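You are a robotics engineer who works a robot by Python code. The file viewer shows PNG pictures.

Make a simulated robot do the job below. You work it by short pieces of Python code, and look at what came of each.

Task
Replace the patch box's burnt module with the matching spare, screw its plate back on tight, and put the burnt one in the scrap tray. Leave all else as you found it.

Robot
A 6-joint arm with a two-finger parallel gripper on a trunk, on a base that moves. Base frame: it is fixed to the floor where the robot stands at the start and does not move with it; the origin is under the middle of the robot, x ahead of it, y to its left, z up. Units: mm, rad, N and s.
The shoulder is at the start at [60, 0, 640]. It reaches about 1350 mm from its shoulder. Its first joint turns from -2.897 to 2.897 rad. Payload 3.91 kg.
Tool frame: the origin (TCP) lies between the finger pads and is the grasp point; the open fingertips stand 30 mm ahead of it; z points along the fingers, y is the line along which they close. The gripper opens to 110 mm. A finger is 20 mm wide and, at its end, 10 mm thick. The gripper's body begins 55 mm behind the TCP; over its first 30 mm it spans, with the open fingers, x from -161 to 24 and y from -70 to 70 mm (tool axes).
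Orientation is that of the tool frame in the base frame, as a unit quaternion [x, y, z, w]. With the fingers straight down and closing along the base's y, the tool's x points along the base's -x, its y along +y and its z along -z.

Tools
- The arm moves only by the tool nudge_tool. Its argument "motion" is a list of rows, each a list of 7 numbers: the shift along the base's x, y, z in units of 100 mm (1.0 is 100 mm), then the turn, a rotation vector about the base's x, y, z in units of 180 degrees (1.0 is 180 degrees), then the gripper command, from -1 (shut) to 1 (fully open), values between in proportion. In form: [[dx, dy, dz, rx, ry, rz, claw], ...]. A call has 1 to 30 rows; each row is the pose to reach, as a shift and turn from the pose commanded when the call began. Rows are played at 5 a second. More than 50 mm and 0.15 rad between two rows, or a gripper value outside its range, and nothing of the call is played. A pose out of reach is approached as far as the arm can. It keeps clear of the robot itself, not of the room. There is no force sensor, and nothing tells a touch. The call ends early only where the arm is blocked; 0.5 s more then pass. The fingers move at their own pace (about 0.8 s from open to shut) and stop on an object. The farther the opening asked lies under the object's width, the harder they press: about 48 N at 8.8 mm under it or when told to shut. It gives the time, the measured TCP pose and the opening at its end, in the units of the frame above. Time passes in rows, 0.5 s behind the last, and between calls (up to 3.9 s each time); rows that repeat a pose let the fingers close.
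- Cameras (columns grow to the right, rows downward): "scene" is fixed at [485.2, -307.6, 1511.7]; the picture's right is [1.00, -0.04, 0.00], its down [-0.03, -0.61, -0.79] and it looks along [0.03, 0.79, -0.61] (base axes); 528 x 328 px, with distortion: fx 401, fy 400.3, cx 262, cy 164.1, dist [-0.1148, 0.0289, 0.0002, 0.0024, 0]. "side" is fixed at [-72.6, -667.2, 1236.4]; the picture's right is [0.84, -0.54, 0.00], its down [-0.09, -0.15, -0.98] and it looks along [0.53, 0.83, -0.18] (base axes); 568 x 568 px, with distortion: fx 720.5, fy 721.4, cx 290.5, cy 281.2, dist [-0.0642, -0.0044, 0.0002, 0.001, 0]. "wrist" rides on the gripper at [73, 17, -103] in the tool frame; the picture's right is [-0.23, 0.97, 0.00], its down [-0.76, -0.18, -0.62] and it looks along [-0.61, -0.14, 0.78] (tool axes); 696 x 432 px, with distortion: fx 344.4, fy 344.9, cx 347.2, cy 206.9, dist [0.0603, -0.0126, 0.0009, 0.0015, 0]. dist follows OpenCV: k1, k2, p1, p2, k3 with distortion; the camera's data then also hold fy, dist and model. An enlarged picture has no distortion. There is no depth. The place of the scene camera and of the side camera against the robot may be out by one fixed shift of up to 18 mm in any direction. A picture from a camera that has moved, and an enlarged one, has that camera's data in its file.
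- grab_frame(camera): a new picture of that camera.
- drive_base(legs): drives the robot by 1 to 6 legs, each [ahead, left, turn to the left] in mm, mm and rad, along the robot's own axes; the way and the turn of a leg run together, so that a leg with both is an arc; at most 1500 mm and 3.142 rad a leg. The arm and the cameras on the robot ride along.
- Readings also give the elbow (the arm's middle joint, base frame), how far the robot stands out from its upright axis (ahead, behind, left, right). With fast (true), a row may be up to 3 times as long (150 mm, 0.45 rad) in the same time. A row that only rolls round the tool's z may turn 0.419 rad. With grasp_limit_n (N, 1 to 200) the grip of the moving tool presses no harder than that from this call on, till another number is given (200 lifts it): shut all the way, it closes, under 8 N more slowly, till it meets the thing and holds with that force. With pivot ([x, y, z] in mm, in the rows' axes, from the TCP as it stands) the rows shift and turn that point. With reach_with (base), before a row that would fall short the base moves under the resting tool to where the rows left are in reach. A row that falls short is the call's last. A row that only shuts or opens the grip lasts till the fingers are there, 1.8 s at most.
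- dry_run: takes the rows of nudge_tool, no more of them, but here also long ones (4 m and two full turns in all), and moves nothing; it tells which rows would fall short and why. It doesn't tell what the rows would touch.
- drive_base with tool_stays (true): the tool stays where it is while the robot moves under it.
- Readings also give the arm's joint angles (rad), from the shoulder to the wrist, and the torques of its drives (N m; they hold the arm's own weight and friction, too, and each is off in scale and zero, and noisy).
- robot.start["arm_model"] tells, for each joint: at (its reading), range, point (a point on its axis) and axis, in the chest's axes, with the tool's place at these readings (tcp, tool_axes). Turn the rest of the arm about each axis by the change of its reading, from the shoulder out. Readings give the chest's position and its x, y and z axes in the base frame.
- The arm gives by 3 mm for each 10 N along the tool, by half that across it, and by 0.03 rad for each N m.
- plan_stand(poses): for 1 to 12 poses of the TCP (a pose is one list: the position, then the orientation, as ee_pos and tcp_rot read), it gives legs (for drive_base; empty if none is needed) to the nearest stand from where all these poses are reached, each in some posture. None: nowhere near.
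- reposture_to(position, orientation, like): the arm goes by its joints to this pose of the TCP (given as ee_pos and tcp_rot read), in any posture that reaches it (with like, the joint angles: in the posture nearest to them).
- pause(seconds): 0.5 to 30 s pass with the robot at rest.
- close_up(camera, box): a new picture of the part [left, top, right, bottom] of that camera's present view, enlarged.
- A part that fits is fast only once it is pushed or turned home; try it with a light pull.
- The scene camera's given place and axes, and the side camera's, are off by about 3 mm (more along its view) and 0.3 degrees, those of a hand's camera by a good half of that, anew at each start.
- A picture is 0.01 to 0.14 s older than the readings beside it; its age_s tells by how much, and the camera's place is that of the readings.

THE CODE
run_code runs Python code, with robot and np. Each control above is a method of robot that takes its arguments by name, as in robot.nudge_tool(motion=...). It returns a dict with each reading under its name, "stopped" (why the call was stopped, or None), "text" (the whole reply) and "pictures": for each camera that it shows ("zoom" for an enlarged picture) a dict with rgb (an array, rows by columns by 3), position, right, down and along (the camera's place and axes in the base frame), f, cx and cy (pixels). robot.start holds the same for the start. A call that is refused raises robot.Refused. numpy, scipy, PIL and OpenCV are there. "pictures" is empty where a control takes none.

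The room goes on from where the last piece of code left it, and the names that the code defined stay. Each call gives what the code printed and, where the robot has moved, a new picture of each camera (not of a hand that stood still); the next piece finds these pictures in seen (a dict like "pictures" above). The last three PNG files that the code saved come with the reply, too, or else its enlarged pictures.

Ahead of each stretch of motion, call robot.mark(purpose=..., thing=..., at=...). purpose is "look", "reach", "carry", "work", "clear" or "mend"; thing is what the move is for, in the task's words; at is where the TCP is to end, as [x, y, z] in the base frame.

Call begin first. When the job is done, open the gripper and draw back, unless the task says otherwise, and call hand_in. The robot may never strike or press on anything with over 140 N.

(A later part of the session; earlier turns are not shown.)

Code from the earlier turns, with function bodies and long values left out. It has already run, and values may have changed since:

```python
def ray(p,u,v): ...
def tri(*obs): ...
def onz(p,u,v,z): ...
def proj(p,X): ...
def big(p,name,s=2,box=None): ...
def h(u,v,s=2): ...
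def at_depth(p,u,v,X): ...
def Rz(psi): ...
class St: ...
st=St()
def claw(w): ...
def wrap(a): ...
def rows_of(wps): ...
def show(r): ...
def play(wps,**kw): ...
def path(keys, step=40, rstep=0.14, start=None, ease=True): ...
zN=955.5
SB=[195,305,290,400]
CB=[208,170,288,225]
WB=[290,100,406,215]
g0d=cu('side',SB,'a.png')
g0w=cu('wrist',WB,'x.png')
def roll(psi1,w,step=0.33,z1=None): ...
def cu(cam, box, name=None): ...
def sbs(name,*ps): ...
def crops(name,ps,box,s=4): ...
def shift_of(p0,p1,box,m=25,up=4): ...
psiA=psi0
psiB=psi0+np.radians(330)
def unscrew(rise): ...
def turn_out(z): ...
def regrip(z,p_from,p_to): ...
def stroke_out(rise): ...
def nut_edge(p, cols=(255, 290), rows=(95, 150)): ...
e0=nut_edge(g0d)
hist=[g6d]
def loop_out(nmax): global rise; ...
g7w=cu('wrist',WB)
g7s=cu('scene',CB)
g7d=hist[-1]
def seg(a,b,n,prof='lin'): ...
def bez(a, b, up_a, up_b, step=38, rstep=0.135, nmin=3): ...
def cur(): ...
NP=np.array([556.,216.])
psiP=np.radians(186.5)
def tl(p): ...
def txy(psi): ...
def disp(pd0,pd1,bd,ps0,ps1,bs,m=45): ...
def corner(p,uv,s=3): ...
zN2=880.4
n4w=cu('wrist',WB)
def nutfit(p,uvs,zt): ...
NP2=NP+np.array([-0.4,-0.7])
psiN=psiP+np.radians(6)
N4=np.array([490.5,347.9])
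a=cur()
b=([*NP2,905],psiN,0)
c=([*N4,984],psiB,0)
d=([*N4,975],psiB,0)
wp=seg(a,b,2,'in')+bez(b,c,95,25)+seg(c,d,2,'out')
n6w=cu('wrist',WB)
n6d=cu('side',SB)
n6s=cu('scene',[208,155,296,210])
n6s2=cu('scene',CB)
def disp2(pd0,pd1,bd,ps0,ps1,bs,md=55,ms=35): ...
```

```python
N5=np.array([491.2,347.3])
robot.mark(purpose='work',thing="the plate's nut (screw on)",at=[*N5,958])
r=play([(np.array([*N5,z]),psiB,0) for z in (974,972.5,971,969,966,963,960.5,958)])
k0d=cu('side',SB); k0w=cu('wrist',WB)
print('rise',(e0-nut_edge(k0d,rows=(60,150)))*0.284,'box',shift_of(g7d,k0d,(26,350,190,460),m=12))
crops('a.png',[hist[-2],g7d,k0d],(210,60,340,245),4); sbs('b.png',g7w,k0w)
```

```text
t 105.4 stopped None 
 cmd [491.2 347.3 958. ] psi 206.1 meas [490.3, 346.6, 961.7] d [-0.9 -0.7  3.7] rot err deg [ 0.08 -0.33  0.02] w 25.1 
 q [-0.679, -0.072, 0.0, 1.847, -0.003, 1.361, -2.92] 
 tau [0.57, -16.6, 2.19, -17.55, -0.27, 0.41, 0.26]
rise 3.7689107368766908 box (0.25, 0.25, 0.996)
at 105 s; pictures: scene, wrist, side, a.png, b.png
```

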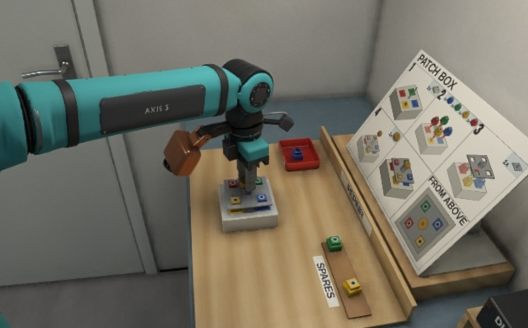

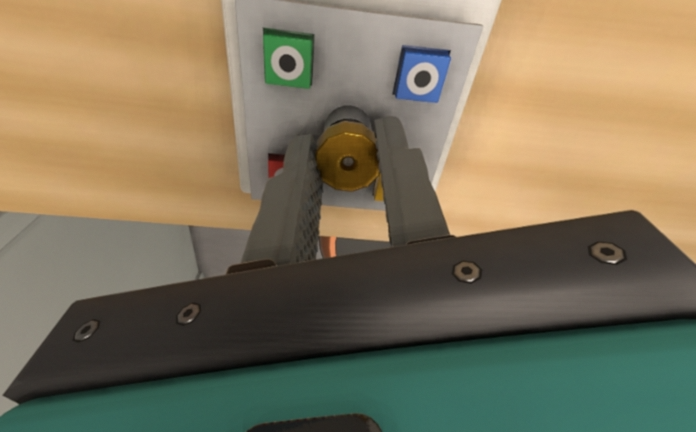

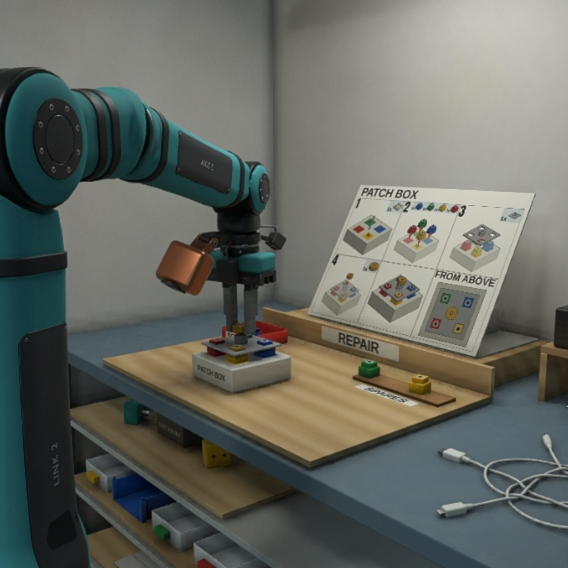

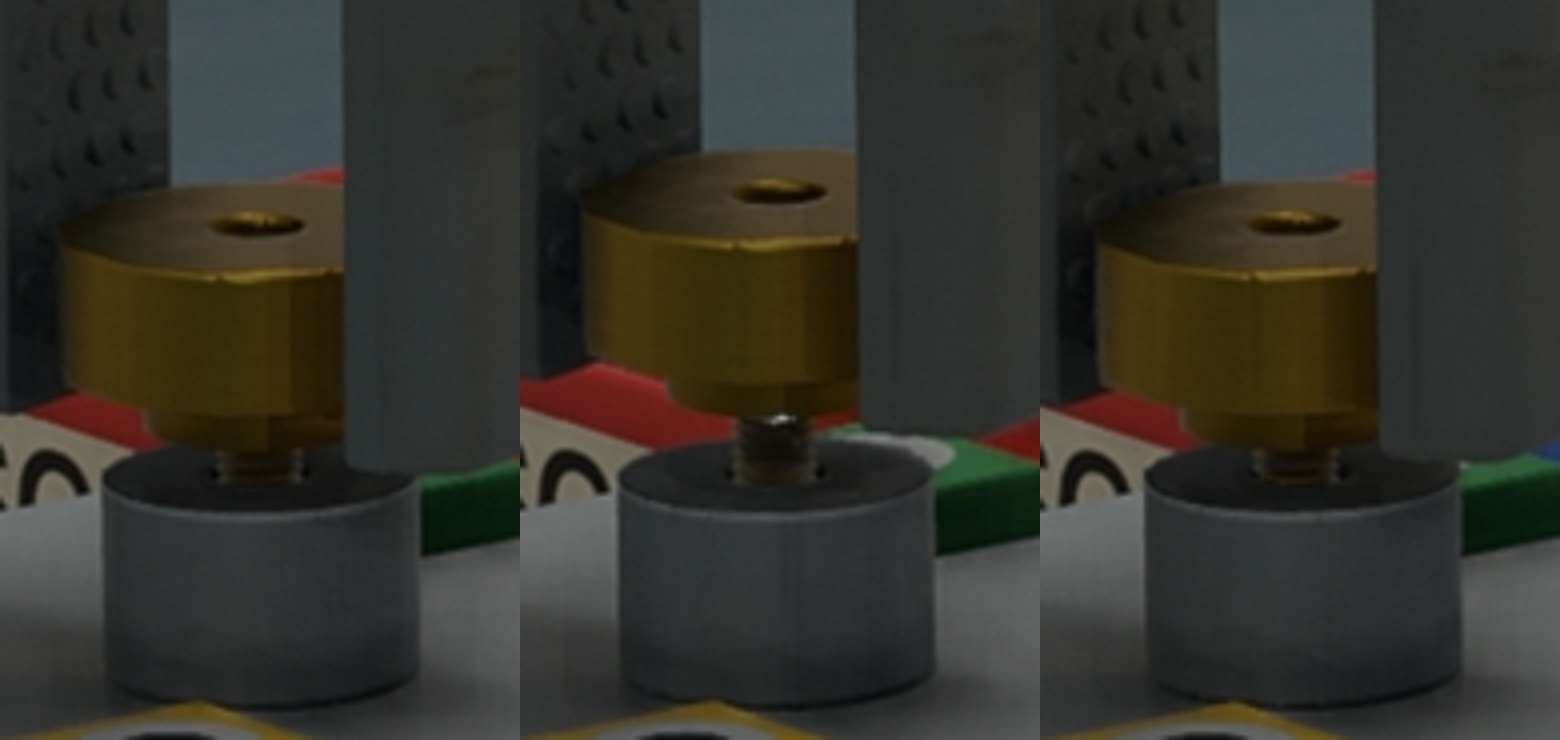

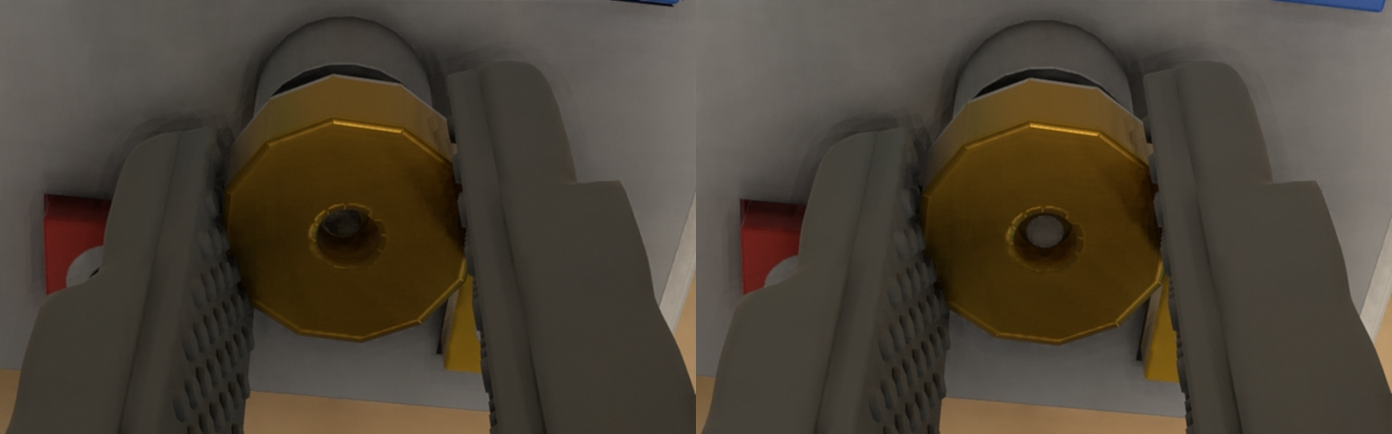

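```python
N=N5.copy()
def turn_in(z,p_from,p_to,step=0.37):
    d=p_to-p_from
    wp=[(np.array([*N,z]),p_from-0.12,0)]
    n=max(2,int(np.ceil((abs(d)-0.12)/step+0.6))); t=np.cumsum([.8]+[1]*(n-2)+[.6]); t=t/t[-1]
    wp+=[(np.array([*N,z]),p_from-0.12+(d+0.12)*x,0) for x in t]
    return play(wp)
def state():
    g=cu('side',SB); rs=(e0-nut_edge(g,rows=(60,150)))*0.284
    print('RISE',round(rs,2),'box',shift_of(g7d,g,(26,350,190,460),m=14),shift_of(g7d,g,(365,250,520,300),m=14))
    return g,rs
r=turn_in(957.2,psiB,psiA)
k1d,rise=state(); k1w=cu('wrist',WB)
crops('a.png',[g0d,k0d,k1d],(210,60,340,245),4); sbs('b.png',k0w,k1w)
```

```text
t 109.4 stopped None 
 cmd [491.2 347.3 957.2] psi -123.9 meas [490.3, 347.7, 961.0] d [-0.9  0.4  3.8] rot err deg [ 0.11 -0.2   0.36] w 24.8 
 q [-0.679, -0.072, 0.0, 1.848, -0.002, 1.36, 2.836] 
 tau [3.35, -17.53, 1.93, -19.27, -0.96, 0.03, 0.18]
RISE 2.89 box (1.5, 0.0, 0.995) (1.5, 0.0, 0.998)
at 109 s; pictures: scene, wrist, side, a.png, b.png
```

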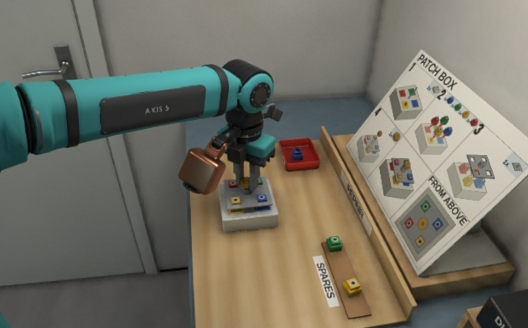

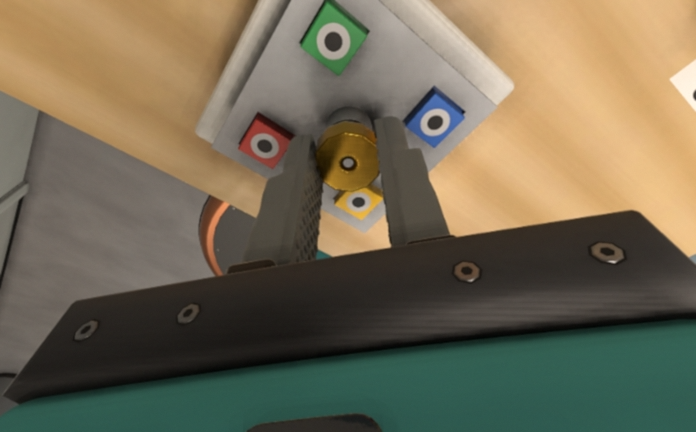

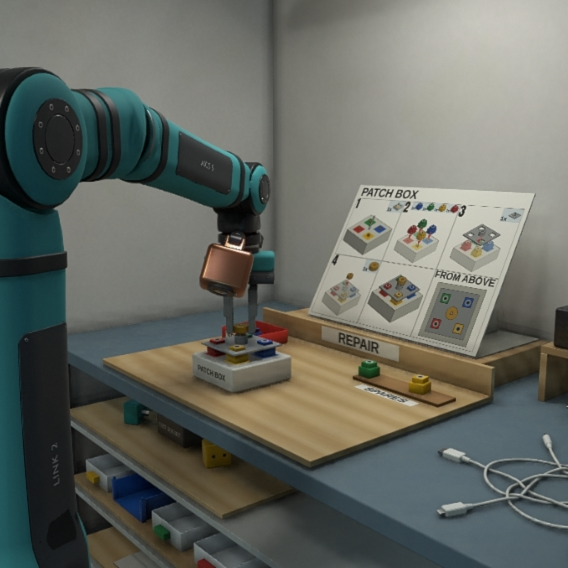

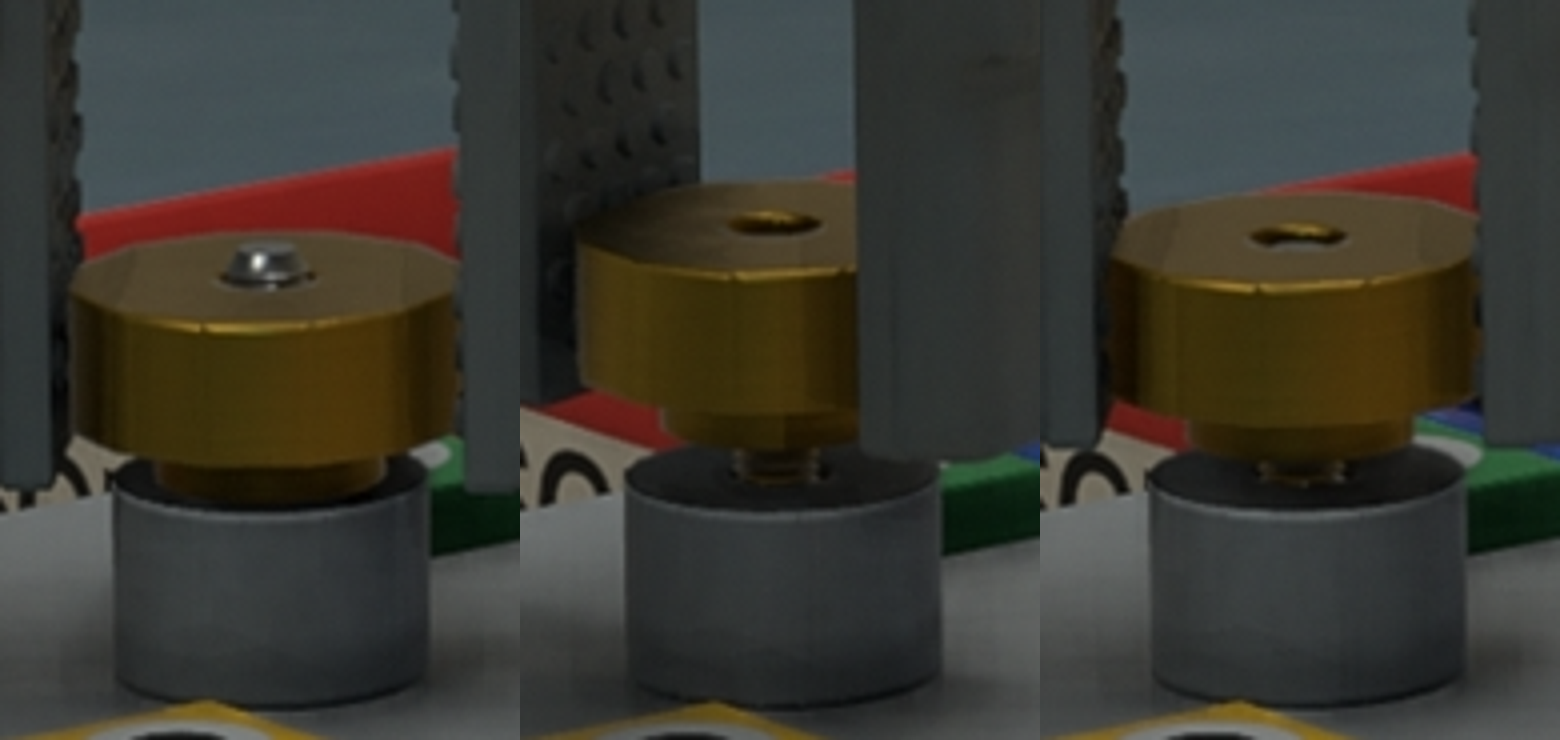

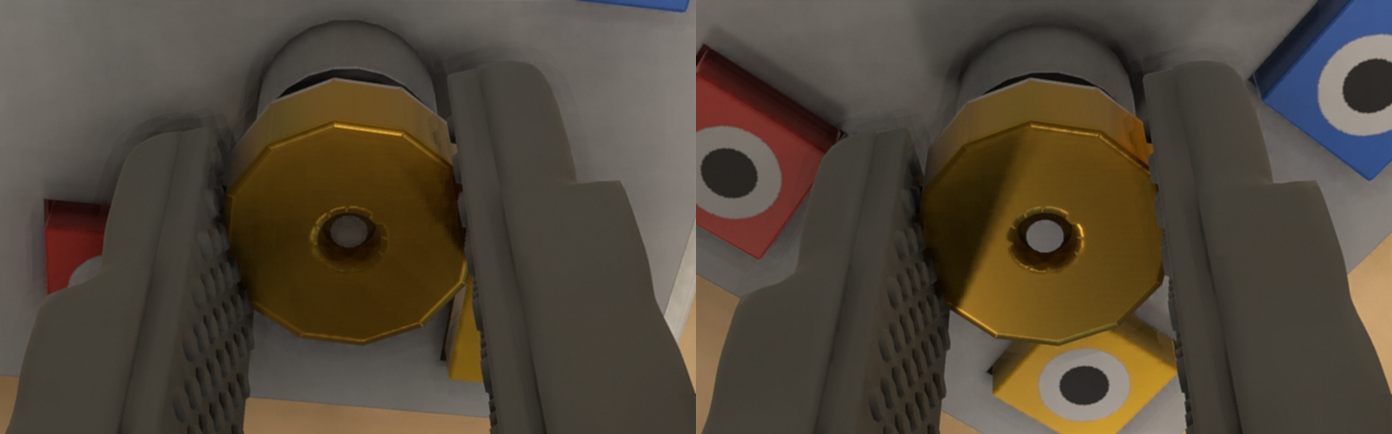

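```python
ks=[k1d]
for i in range(2):
    z=zN+rise
    robot.mark(purpose='work',thing="the plate's nut (screw on)",at=[*N,z-1.5])
    r=regrip(z,psiA,psiB)
    if r['stopped'] or not 23.5<r['gripper_width']<28.5: break
    r=turn_in(z-1.5,psiB,psiA)
    g,nr=state(); ks.append(g); d=rise-nr; rise=nr
    if r['stopped'] or not 0.6<d<1.3: break
k3w=cu('wrist',WB)
crops('a.png',[g0d]+ks[-2:],(210,60,340,245),4)
```

```text
t 114.3 stopped None 
 cmd [491.2  347.3  958.39] psi 206.1 meas [490.4, 347.3, 961.0] d [-0.8   0.    2.61] rot err deg [-0.14  0.09  0.02] w 26.5 
 q [-0.679, -0.07, 0.0, 1.848, -0.002, 1.363, -2.916] 
 tau [-0.16, -19.89, 1.83, -19.67, 0.19, 0.34, 0.17]
t 118.4 stopped None 
 cmd [491.2  347.3  956.89] psi -123.9 meas [488.2, 345.2, 959.8] d [-3.   -2.1   2.91] rot err deg [-0.2  -0.11 -0.41] w 24.7 
 q [-0.679, -0.072, 0.0, 1.85, -0.003, 1.361, 2.848] 
 tau [0.75, -17.97, 1.44, -23.05, 0.18, -0.79, 0.29]
RISE 2.01 box (2.5, 0.25, 0.995) (2.25, 0.0, 0.997)
t 123.6 stopped None 
 cmd [491.2  347.3  957.51] psi 206.1 meas [490.1, 346.5, 960.4] d [-1.1  -0.8   2.89] rot err deg [-0.16  0.2  -0.23] w 26.6 
 q [-0.677, -0.068, 0.0, 1.848, 0.002, 1.365, -2.918] 
 tau [0.98, -19.07, 1.83, -20.32, 0.21, 0.16, 0.21]
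t 127.6 stopped None 
 cmd [491.2  347.3  956.01] psi -123.9 meas [489.3, 345.4, 958.0] d [-1.9  -1.9   1.99] rot err deg [ 0.    0.   -0.26] w 24.9 
 q [-0.679, -0.072, 0.0, 1.854, -0.002, 1.358, 2.843] 
 tau [1.36, -17.57, 1.56, -22.48, 0.18, -0.95, 0.09]
RISE 1.12 box (2.5, 0.25, 0.996) (2.5, 0.0, 0.997)
at 128 s; pictures: scene, wrist, side, a.png
```

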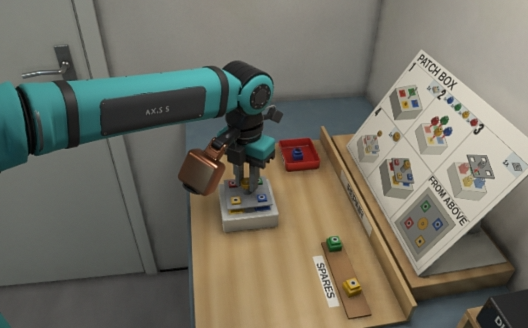

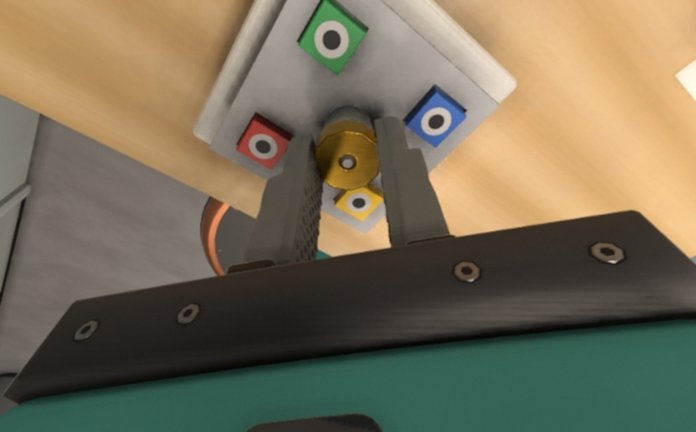

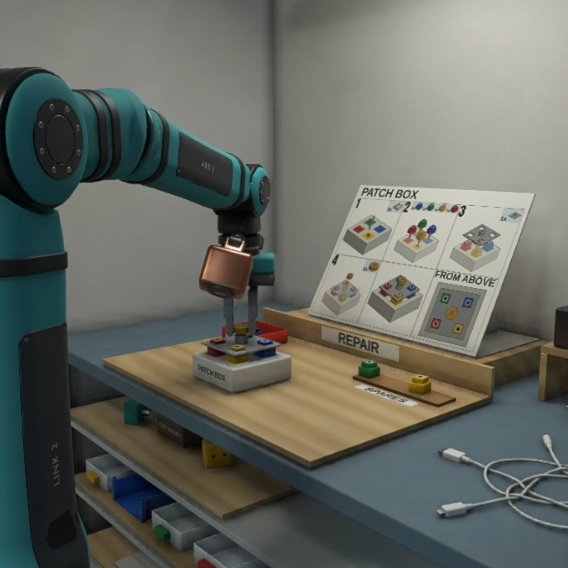

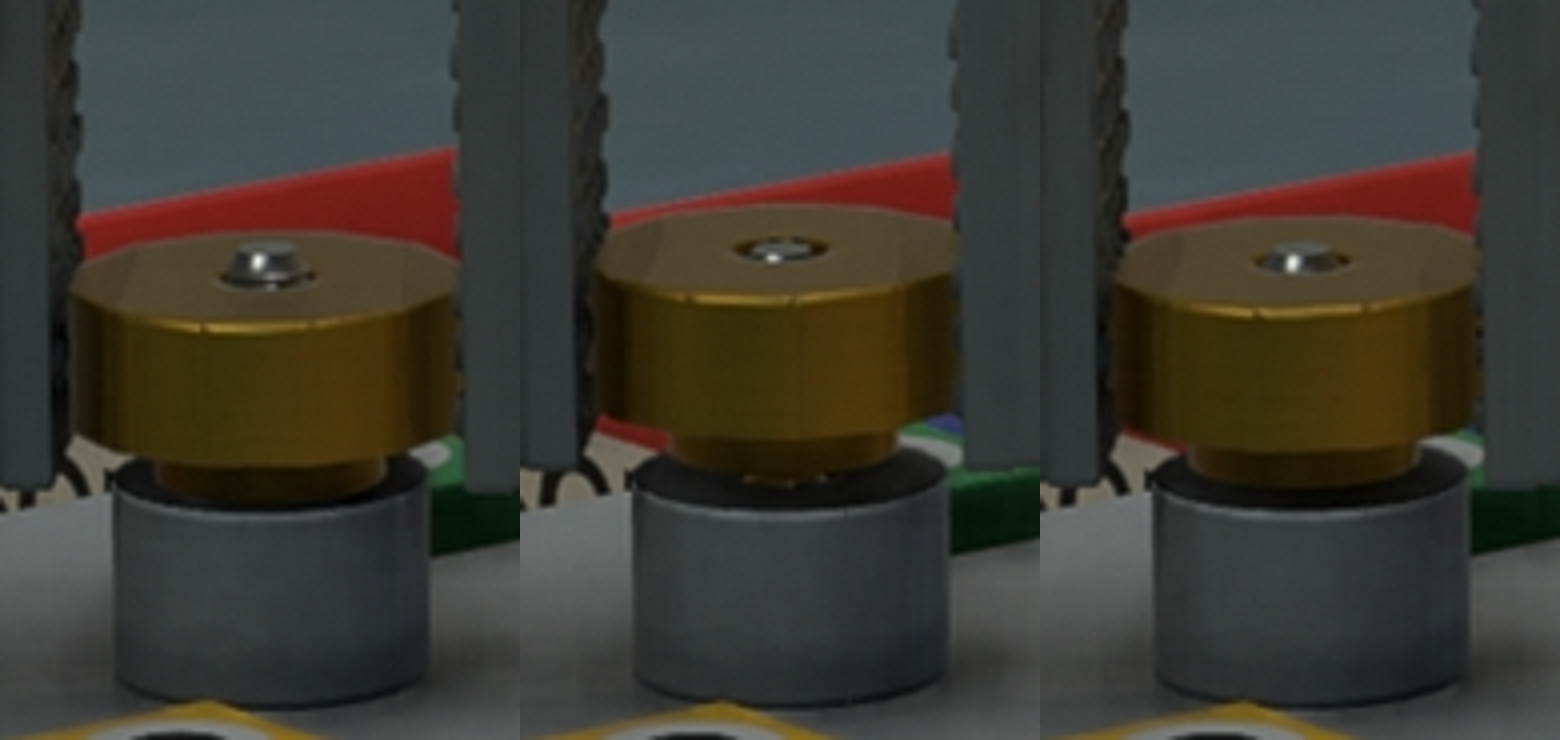

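```python
z=zN+rise
robot.mark(purpose='work',thing="the plate's nut (screw on)",at=[*N,z-1.5])
r=regrip(z,psiA,psiB)
if not r['stopped'] and 23.5<r['gripper_width']<28.5:
    r=turn_in(z-1.5,psiB,psiA)
k4d,rise=state(); k4w=cu('wrist',WB); k4s=cu('scene',CB)
crops('a.png',[g0d,ks[-1],k4d],(210,60,340,245),4); sbs('b.png',g0w,k4w)
```

```text
t 132.6 stopped None 
 cmd [491.2  347.3  956.62] psi 206.1 meas [490.0, 345.5, 959.2] d [-1.2  -1.8   2.58] rot err deg [-0.14  0.09  0.13] w 26.4 
 q [-0.679, -0.07, 0.0, 1.85, -0.002, 1.363, -2.918] 
 tau [-0.32, -19.98, 1.68, -19.86, 0.13, 0.15, 0.32]
t 136.7 stopped None 
 cmd [491.2  347.3  955.12] psi -123.9 meas [489.8, 346.1, 959.3] d [-1.4  -1.2   4.18] rot err deg [-0.05 -0.15  0.2 ] w 26.4 
 q [-0.679, -0.07, 0.0, 1.852, -0.002, 1.358, 2.838] 
 tau [1.53, -17.3, 2.14, -20.31, -0.75, -0.38, 0.19]
RISE 0.22 box (2.5, 0.25, 0.996) (2.5, 0.0, 0.997)
at 137 s; pictures: scene, wrist, side, a.png, b.png
```

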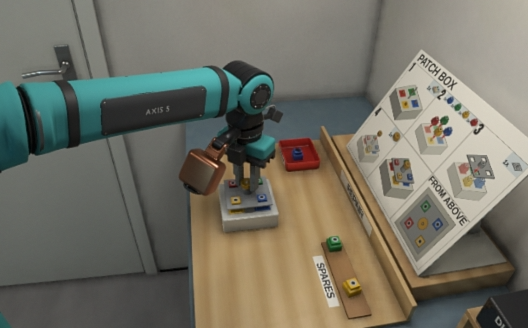

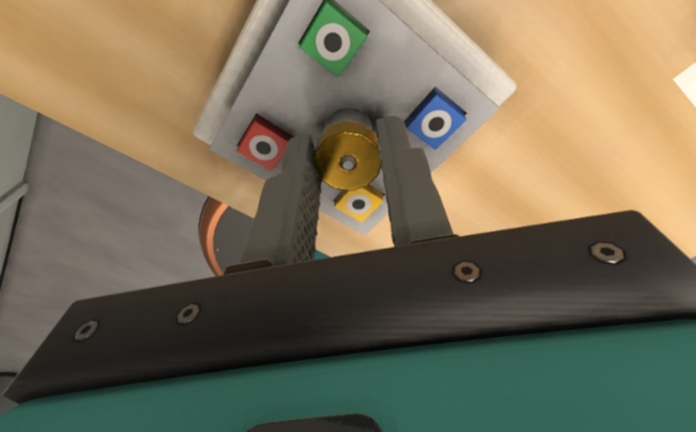

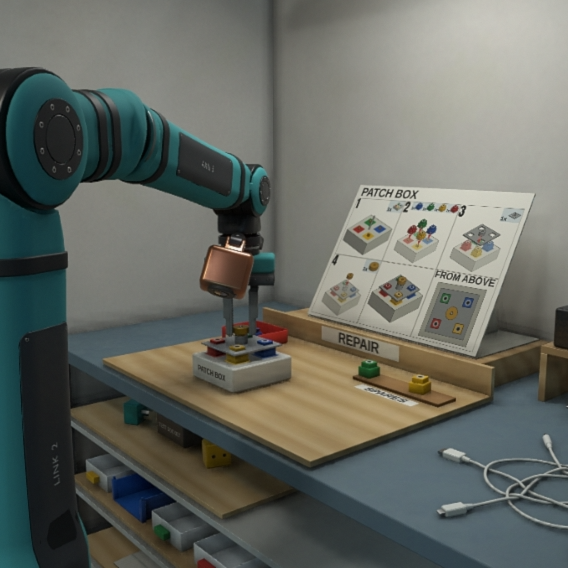

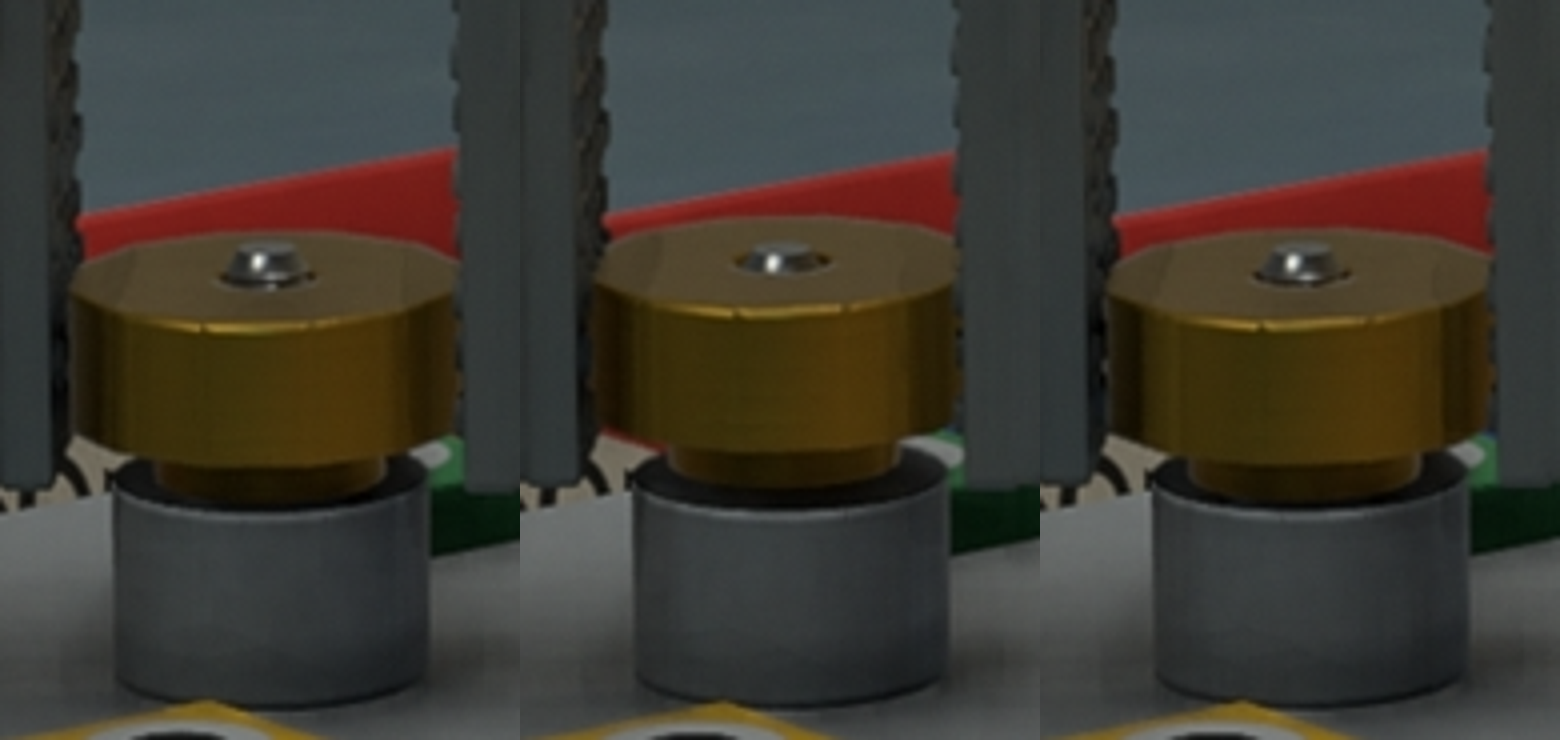

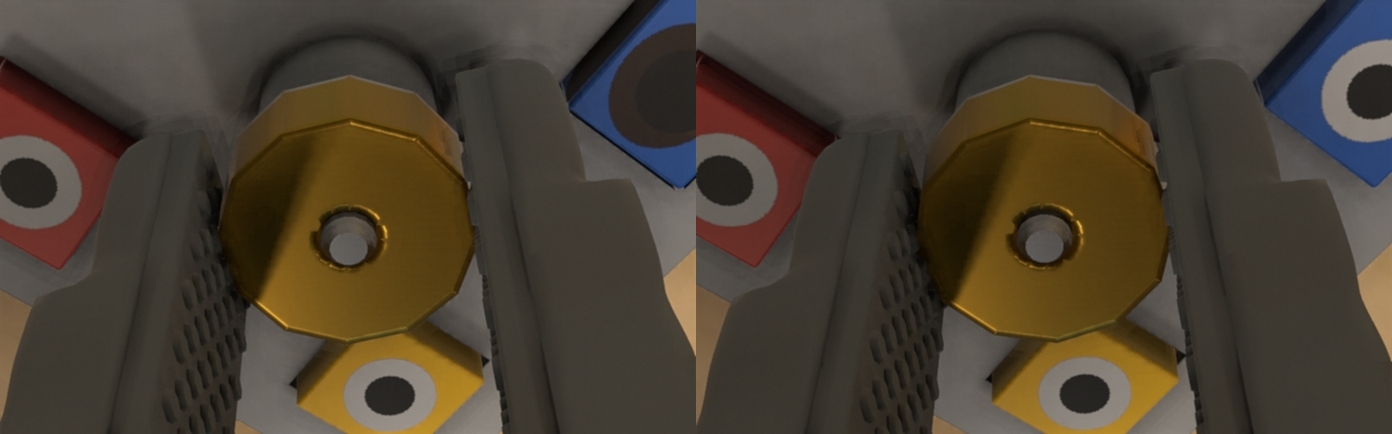

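```python
z=zN+0.2; psiC=psiA+np.radians(210)
robot.mark(purpose='work',thing="the plate's nut (tighten)",at=[*N,z-3])
wp=[(np.array([*N,z]),st.psi,37),(np.array([*N,z]),st.psi,37)]
n=11; t=np.cumsum([.6]+[1]*(n-2)+[.6]); t/=t[-1]
wp+=[(np.array([*N,z]),psiA+(psiC-psiA)*x,37) for x in t]+[(np.array([*N,z]),psiC,36),(np.array([*N,z]),psiC,0)]
r=play(wp)
f0w=cu('wrist',WB); f0d=cu('side',SB); f0s=cu('scene',CB)
def boxrot(s1):
    a=shift_of(f0s,s1,(95,262,150,306),m=20); b=shift_of(f0s,s1,(415,232,465,290),m=20)
    return a,b
def chk():
    d=cu('side',SB); w=cu('wrist',WB); s=cu('scene',CB)
    print('  turned',round(np.degrees(psiC-st.psi)),'box side',shift_of(f0d,d,(190,370,280,520),m=30),'nut vtx',shift_of(f0w,w,(300,70,400,135),m=35))
    return d,w,s
zt_=z-3
r=play([(np.array([*N,zt_]),psiC-np.radians(a),0) for a in (7,22,38,52,60)])
f1=chk()
sbs('a.png',f0d,f1[0]); sbs('b.png',f0w,f1[1])
```

```text
t 140.8 stopped None 
 cmd [491.2 347.3 955.7] psi 86.1 meas [490.0, 345.3, 958.0] d [-1.2 -2.   2.3] rot err deg [ 0.16 -0.01  0.25] w 24.7 
 q [-0.677, -0.07, 0.0, 1.852, 0.002, 1.354, -0.831] 
 tau [0.75, -19.77, 1.95, -20.61, -0.09, -0.11, 0.29]
t 142.4 stopped None 
 cmd [491.2 347.3 952.7] psi 26.1 meas [490.5, 345.0, 957.8] d [-0.7 -2.3  5.1] rot err deg [ 0.03 -0.11 -0.09] w 24.7 
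 q [-0.677, -0.07, 0.0, 1.854, -0.002, 1.353, 0.223] 
 tau [-0.29, -19.4, 2.32, -16.96, 0.58, 0.41, 0.15]
  turned 60 box side (0.0, 0.0, 0.997) nut vtx (-0.25, 0.25, 0.857)
at 142 s; pictures: scene, wrist, side, a.png, b.png
```

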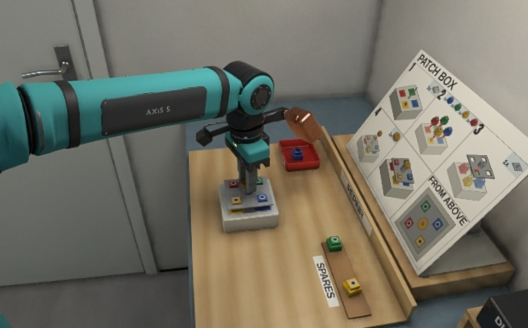

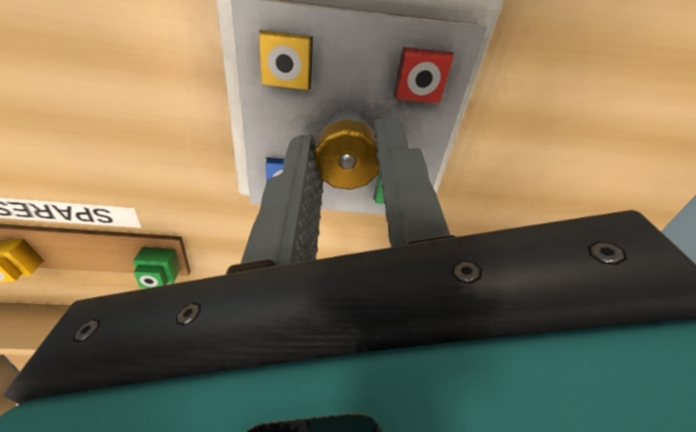

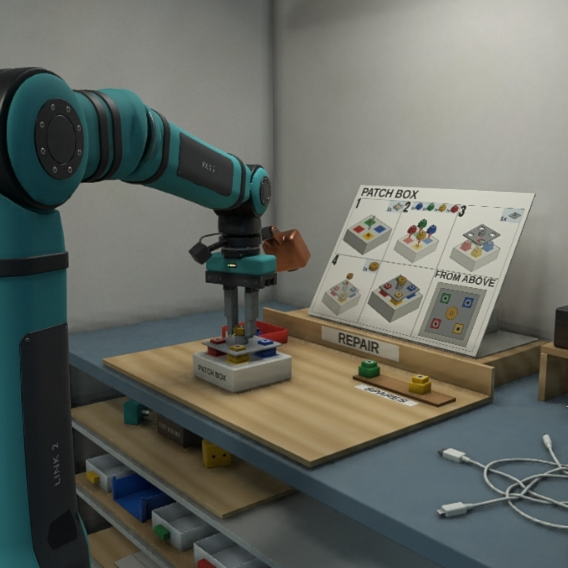

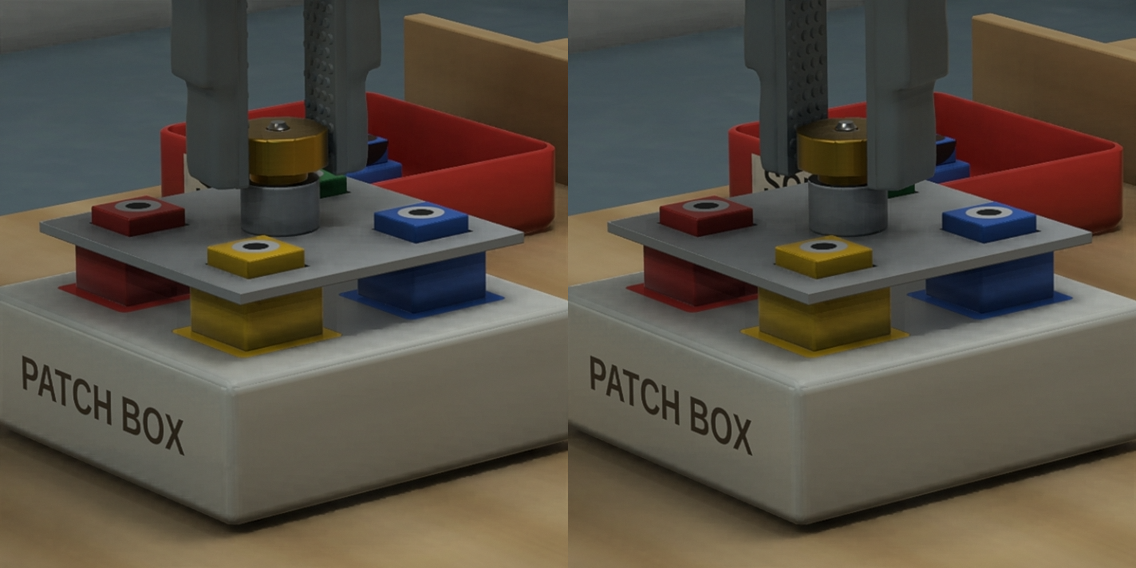

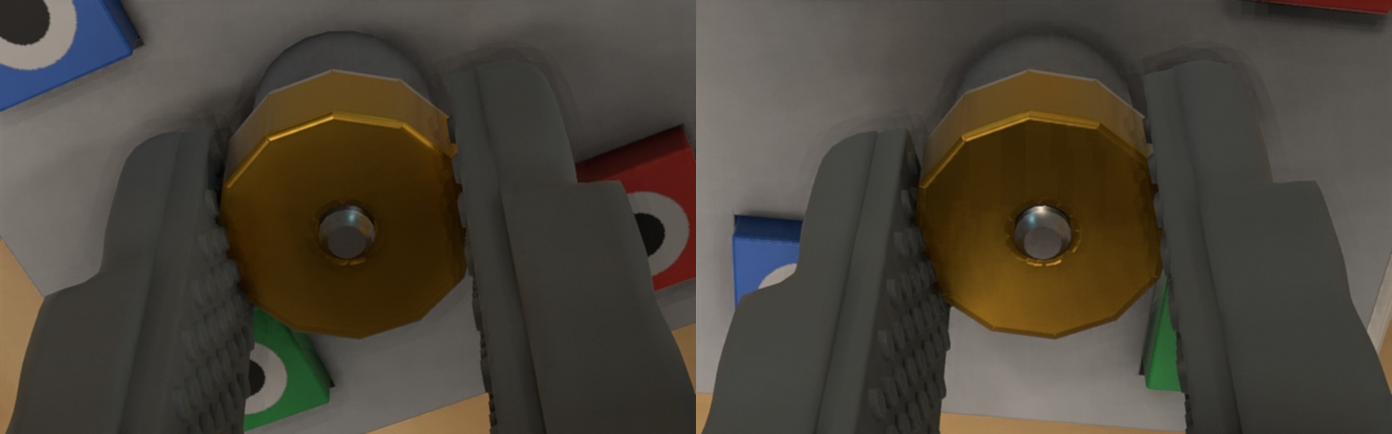

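```python
fs=[f1]
for i in range(6):
    r=play([(np.array([*N,zt_]),st.psi-np.radians(a),0) for a in (6,12)])
    f=chk(); fs.append(f)
    bs=shift_of(f0d,f[0],(190,370,280,520),m=30); nv=shift_of(f0w,f[1],(300,70,400,135),m=35)
    if r['stopped'] or abs(bs[0])>3.5 or abs(nv[0])>6 or abs(r['joint torques'][6]-0.19)>0.35: break
sbs('a.png',f0d,fs[-1][0]); sbs('b.png',f0w,fs[-1][1])
```

```text
t 143.3 stopped None 
 cmd [491.2 347.3 952.7] psi 14.1 meas [490.5, 344.9, 957.8] d [-0.7 -2.4  5.1] rot err deg [ 0.13 -0.1   0.03] w 24.7 
 q [-0.677, -0.07, 0.0, 1.854, -0.002, 1.353, 0.433] 
 tau [-1.07, -16.85, 1.18, -15.55, 0.43, 0.6, 0.23]
  turned 72 box side (0.0, 0.0, 0.997) nut vtx (-0.5, 0.5, 0.795)
t 144.2 stopped None 
 cmd [491.2 347.3 952.7] psi 2.1 meas [490.5, 344.8, 957.8] d [-0.7 -2.5  5.1] rot err deg [ 0.   -0.23  0.19] w 24.7 
 q [-0.679, -0.07, 0.0, 1.854, -0.003, 1.354, 0.639] 
 tau [-0.56, -17.41, 2.3, -15.62, 0.56, 0.66, 0.25]
  turned 84 box side (0.0, 0.0, 0.997) nut vtx (-1.0, 0.75, 0.736)
t 145.1 stopped None 
 cmd [491.2 347.3 952.7] psi -9.9 meas [490.8, 345.4, 957.7] d [-0.4 -1.9  5. ] rot err deg [-0.02 -0.23  0.14] w 24.7 
 q [-0.679, -0.07, 0.0, 1.854, -0.003, 1.354, 0.85] 
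 tau [-0.67, -18.61, 2.37, -16.93, 0.28, 0.66, 0.21]
  turned 96 box side (-0.25, 0.0, 0.997) nut vtx (-0.25, 0.75, 0.701)
t 146.0 stopped None 
 cmd [491.2 347.3 952.7] psi -21.9 meas [490.8, 345.2, 957.6] d [-0.4 -2.1  4.9] rot err deg [-0.04 -0.23  0.11] w 24.7 
 q [-0.677, -0.07, 0.0, 1.852, -0.003, 1.354, 1.059] 
 tau [1.07, -16.44, 1.7, -18.01, -0.15, 0.02, 0.34]
  turned 108 box side (0.0, 0.0, 0.997) nut vtx (0.0, 0.75, 0.688)
t 146.9 stopped None 
 cmd [491.2 347.3 952.7] psi -33.9 meas [490.7, 345.2, 957.6] d [-0.5 -2.1  4.9] rot err deg [-0.1  -0.33  0.43] w 24.7 
 q [-0.679, -0.068, 0.0, 1.852, -0.005, 1.356, 1.264] 
 tau [-0.66, -15.81, 1.34, -19.06, 0.3, -0.45, 0.4]
  turned 120 box side (0.0, 0.0, 0.997) nut vtx (0.25, 0.75, 0.647)
t 147.9 stopped None 
 cmd [491.2 347.3 952.7] psi -45.9 meas [490.6, 345.1, 957.6] d [-0.6 -2.2  4.9] rot err deg [-0.15 -0.06  0.21] w 24.7 
 q [-0.677, -0.068, 0.0, 1.852, -0.003, 1.356, 1.477] 
 tau [1.53, -16.34, 1.95, -15.88, -0.02, 0.02, 0.37]
  turned 132 box side (-0.25, 0.0, 0.996) nut vtx (1.0, 0.5, 0.554)
at 148 s; pictures: scene, wrist, side, a.png, b.png
```

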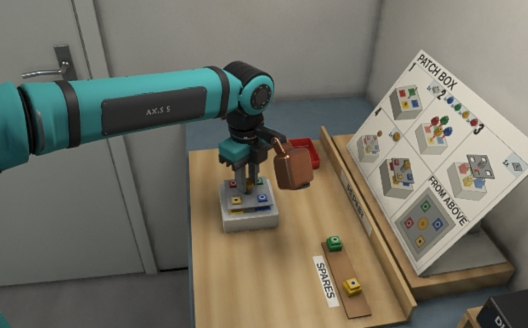

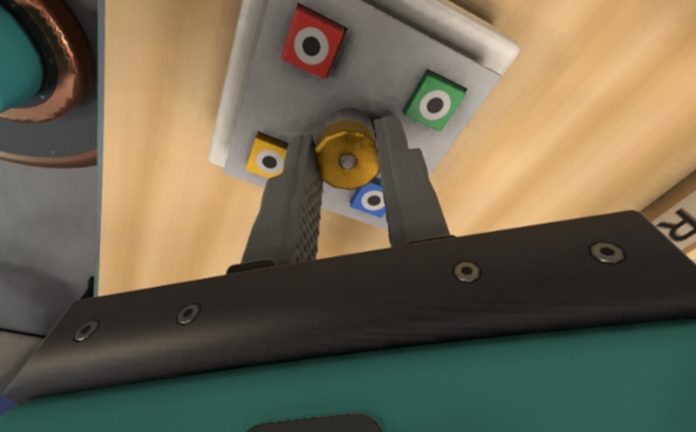

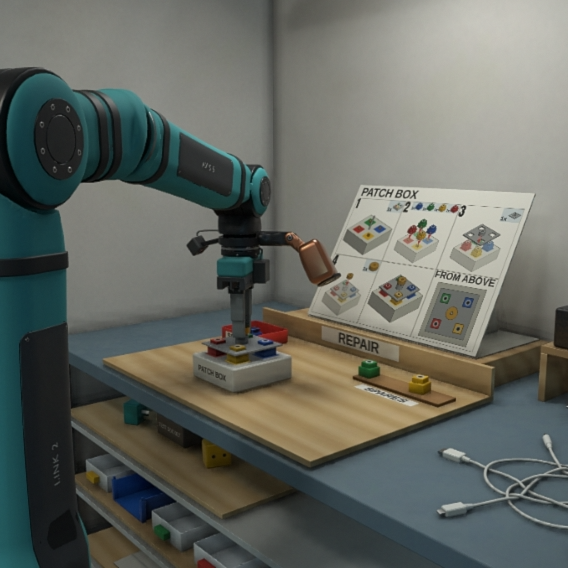

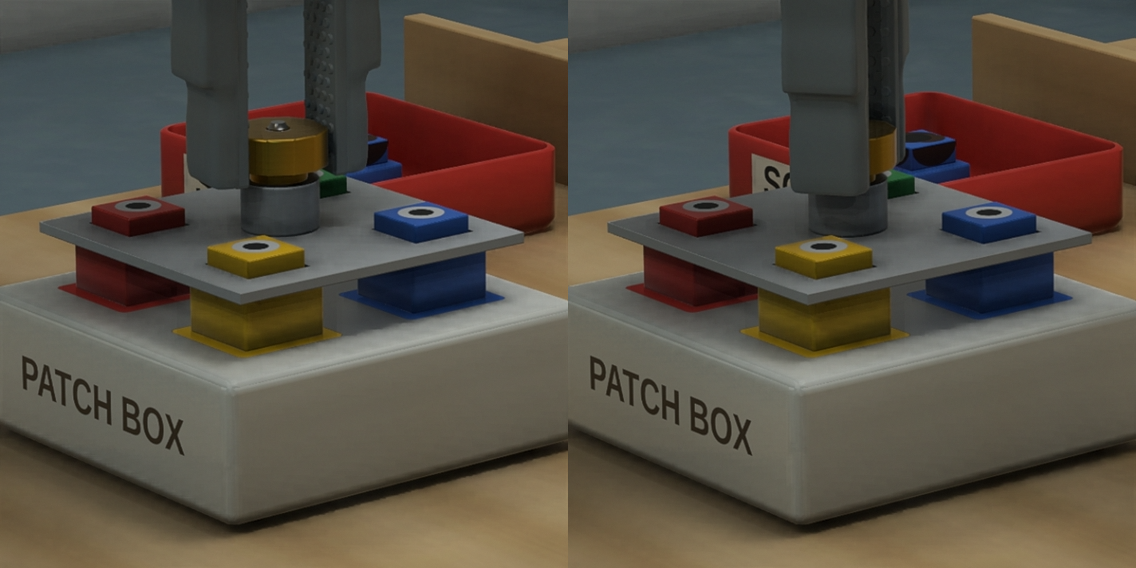

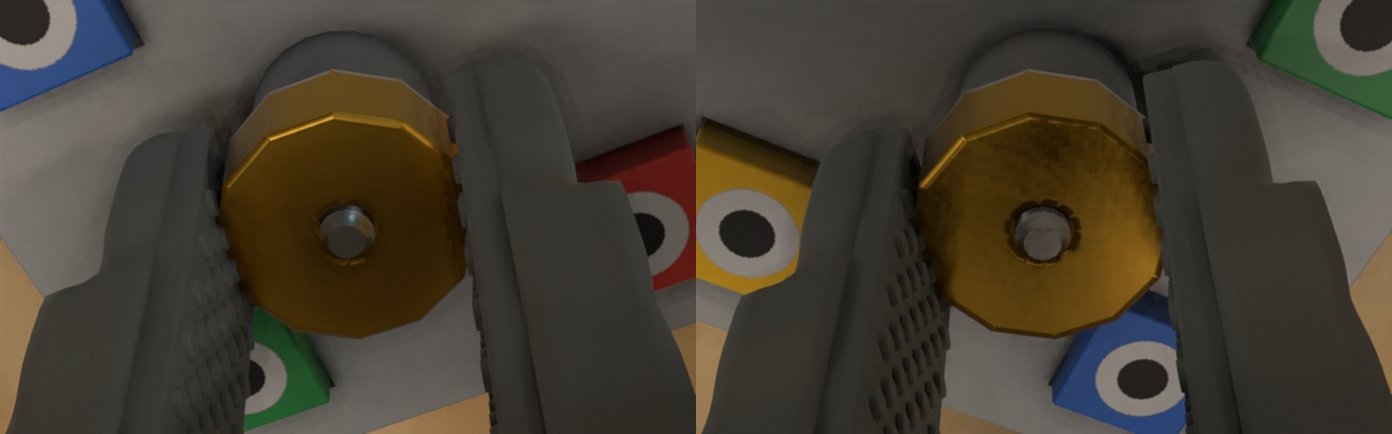

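```python
def tq(n=6):
    v=[]
    for i in range(n):
        g=robot.grab_frame(camera='wrist')
        if 'joint torques' in g: v.append(g['joint torques'][6])
    return v
print(tq())
for i in range(4):
    r=play([(np.array([*N,zt_]),st.psi-np.radians(a),0) for a in (5,10)])
    f=chk(); fs.append(f); print('  tq',tq(3))
    bs=shift_of(f0d,f[0],(190,370,280,520),m=30); nv=shift_of(fs[-2][1],f[1],(300,60,400,135),m=35); print('  slip',nv)
    if r['stopped'] or abs(bs[0])>3.5 or abs(nv[0])>6 or abs(r['joint torques'][6]-0.19)>0.55: break
sbs('a.png',f0d,fs[-1][0]); sbs('b.png',f0w,fs[-1][1])
```

```text
[]
t 148.8 stopped None 
 cmd [491.2 347.3 952.7] psi -55.9 meas [490.6, 345.0, 957.6] d [-0.6 -2.3  4.9] rot err deg [-0.11 -0.2   0.2 ] w 24.7 
 q [-0.677, -0.07, 0.0, 1.852, -0.003, 1.356, 1.649] 
 tau [0.9, -17.37, 2.19, -17.32, -0.19, 0.11, 0.27]
  turned 142 box side (-0.5, 0.0, 0.994) nut vtx (0.75, 0.5, 0.497)
  tq []
  slip (-0.25, 0.0, 0.958)
t 149.7 stopped None 
 cmd [491.2 347.3 952.7] psi -65.9 meas [490.5, 345.0, 957.5] d [-0.7 -2.3  4.8] rot err deg [-0.12 -0.19  0.14] w 24.7 
 q [-0.679, -0.068, 0.0, 1.852, -0.003, 1.358, 1.827] 
 tau [-0.09, -15.79, 1.99, -18.14, 0.4, -0.19, 0.31]
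  turned 152 box side (-0.5, 0.0, 0.991) nut vtx (-1.75, -7.25, 0.534)
  tq []
  slip (0.0, 0.0, 0.964)
t 150.6 stopped None 
 cmd [491.2 347.3 952.7] psi -75.9 meas [490.4, 344.9, 957.5] d [-0.8 -2.4  4.8] rot err deg [-0.23 -0.11  0.28] w 24.7 
 q [-0.677, -0.068, 0.0, 1.852, -0.003, 1.358, 1.998] 
 tau [-0.21, -15.84, 1.53, -18.12, 0.22, -0.26, 0.32]
  turned 162 box side (-0.5, 0.0, 0.991) nut vtx (-2.25, -7.25, 0.558)
  tq []
  slip (0.0, 0.0, 0.961)
t 151.5 stopped None 
 cmd [491.2 347.3 952.7] psi -85.9 meas [490.3, 344.9, 957.5] d [-0.9 -2.4  4.8] rot err deg [-0.24 -0.09  0.19] w 24.7 
 q [-0.677, -0.068, 0.0, 1.852, -0.003, 1.358, 2.173] 
 tau [0.05, -16.53, 1.62, -18.38, 0.34, -0.3, 0.37]
  turned 172 box side (-0.5, 0.0, 0.992) nut vtx (-2.25, -7.25, 0.555)
  tq []
  slip (0.25, 0.0, 0.99)
at 151 s; pictures: scene, wrist, side, a.png, b.png
```

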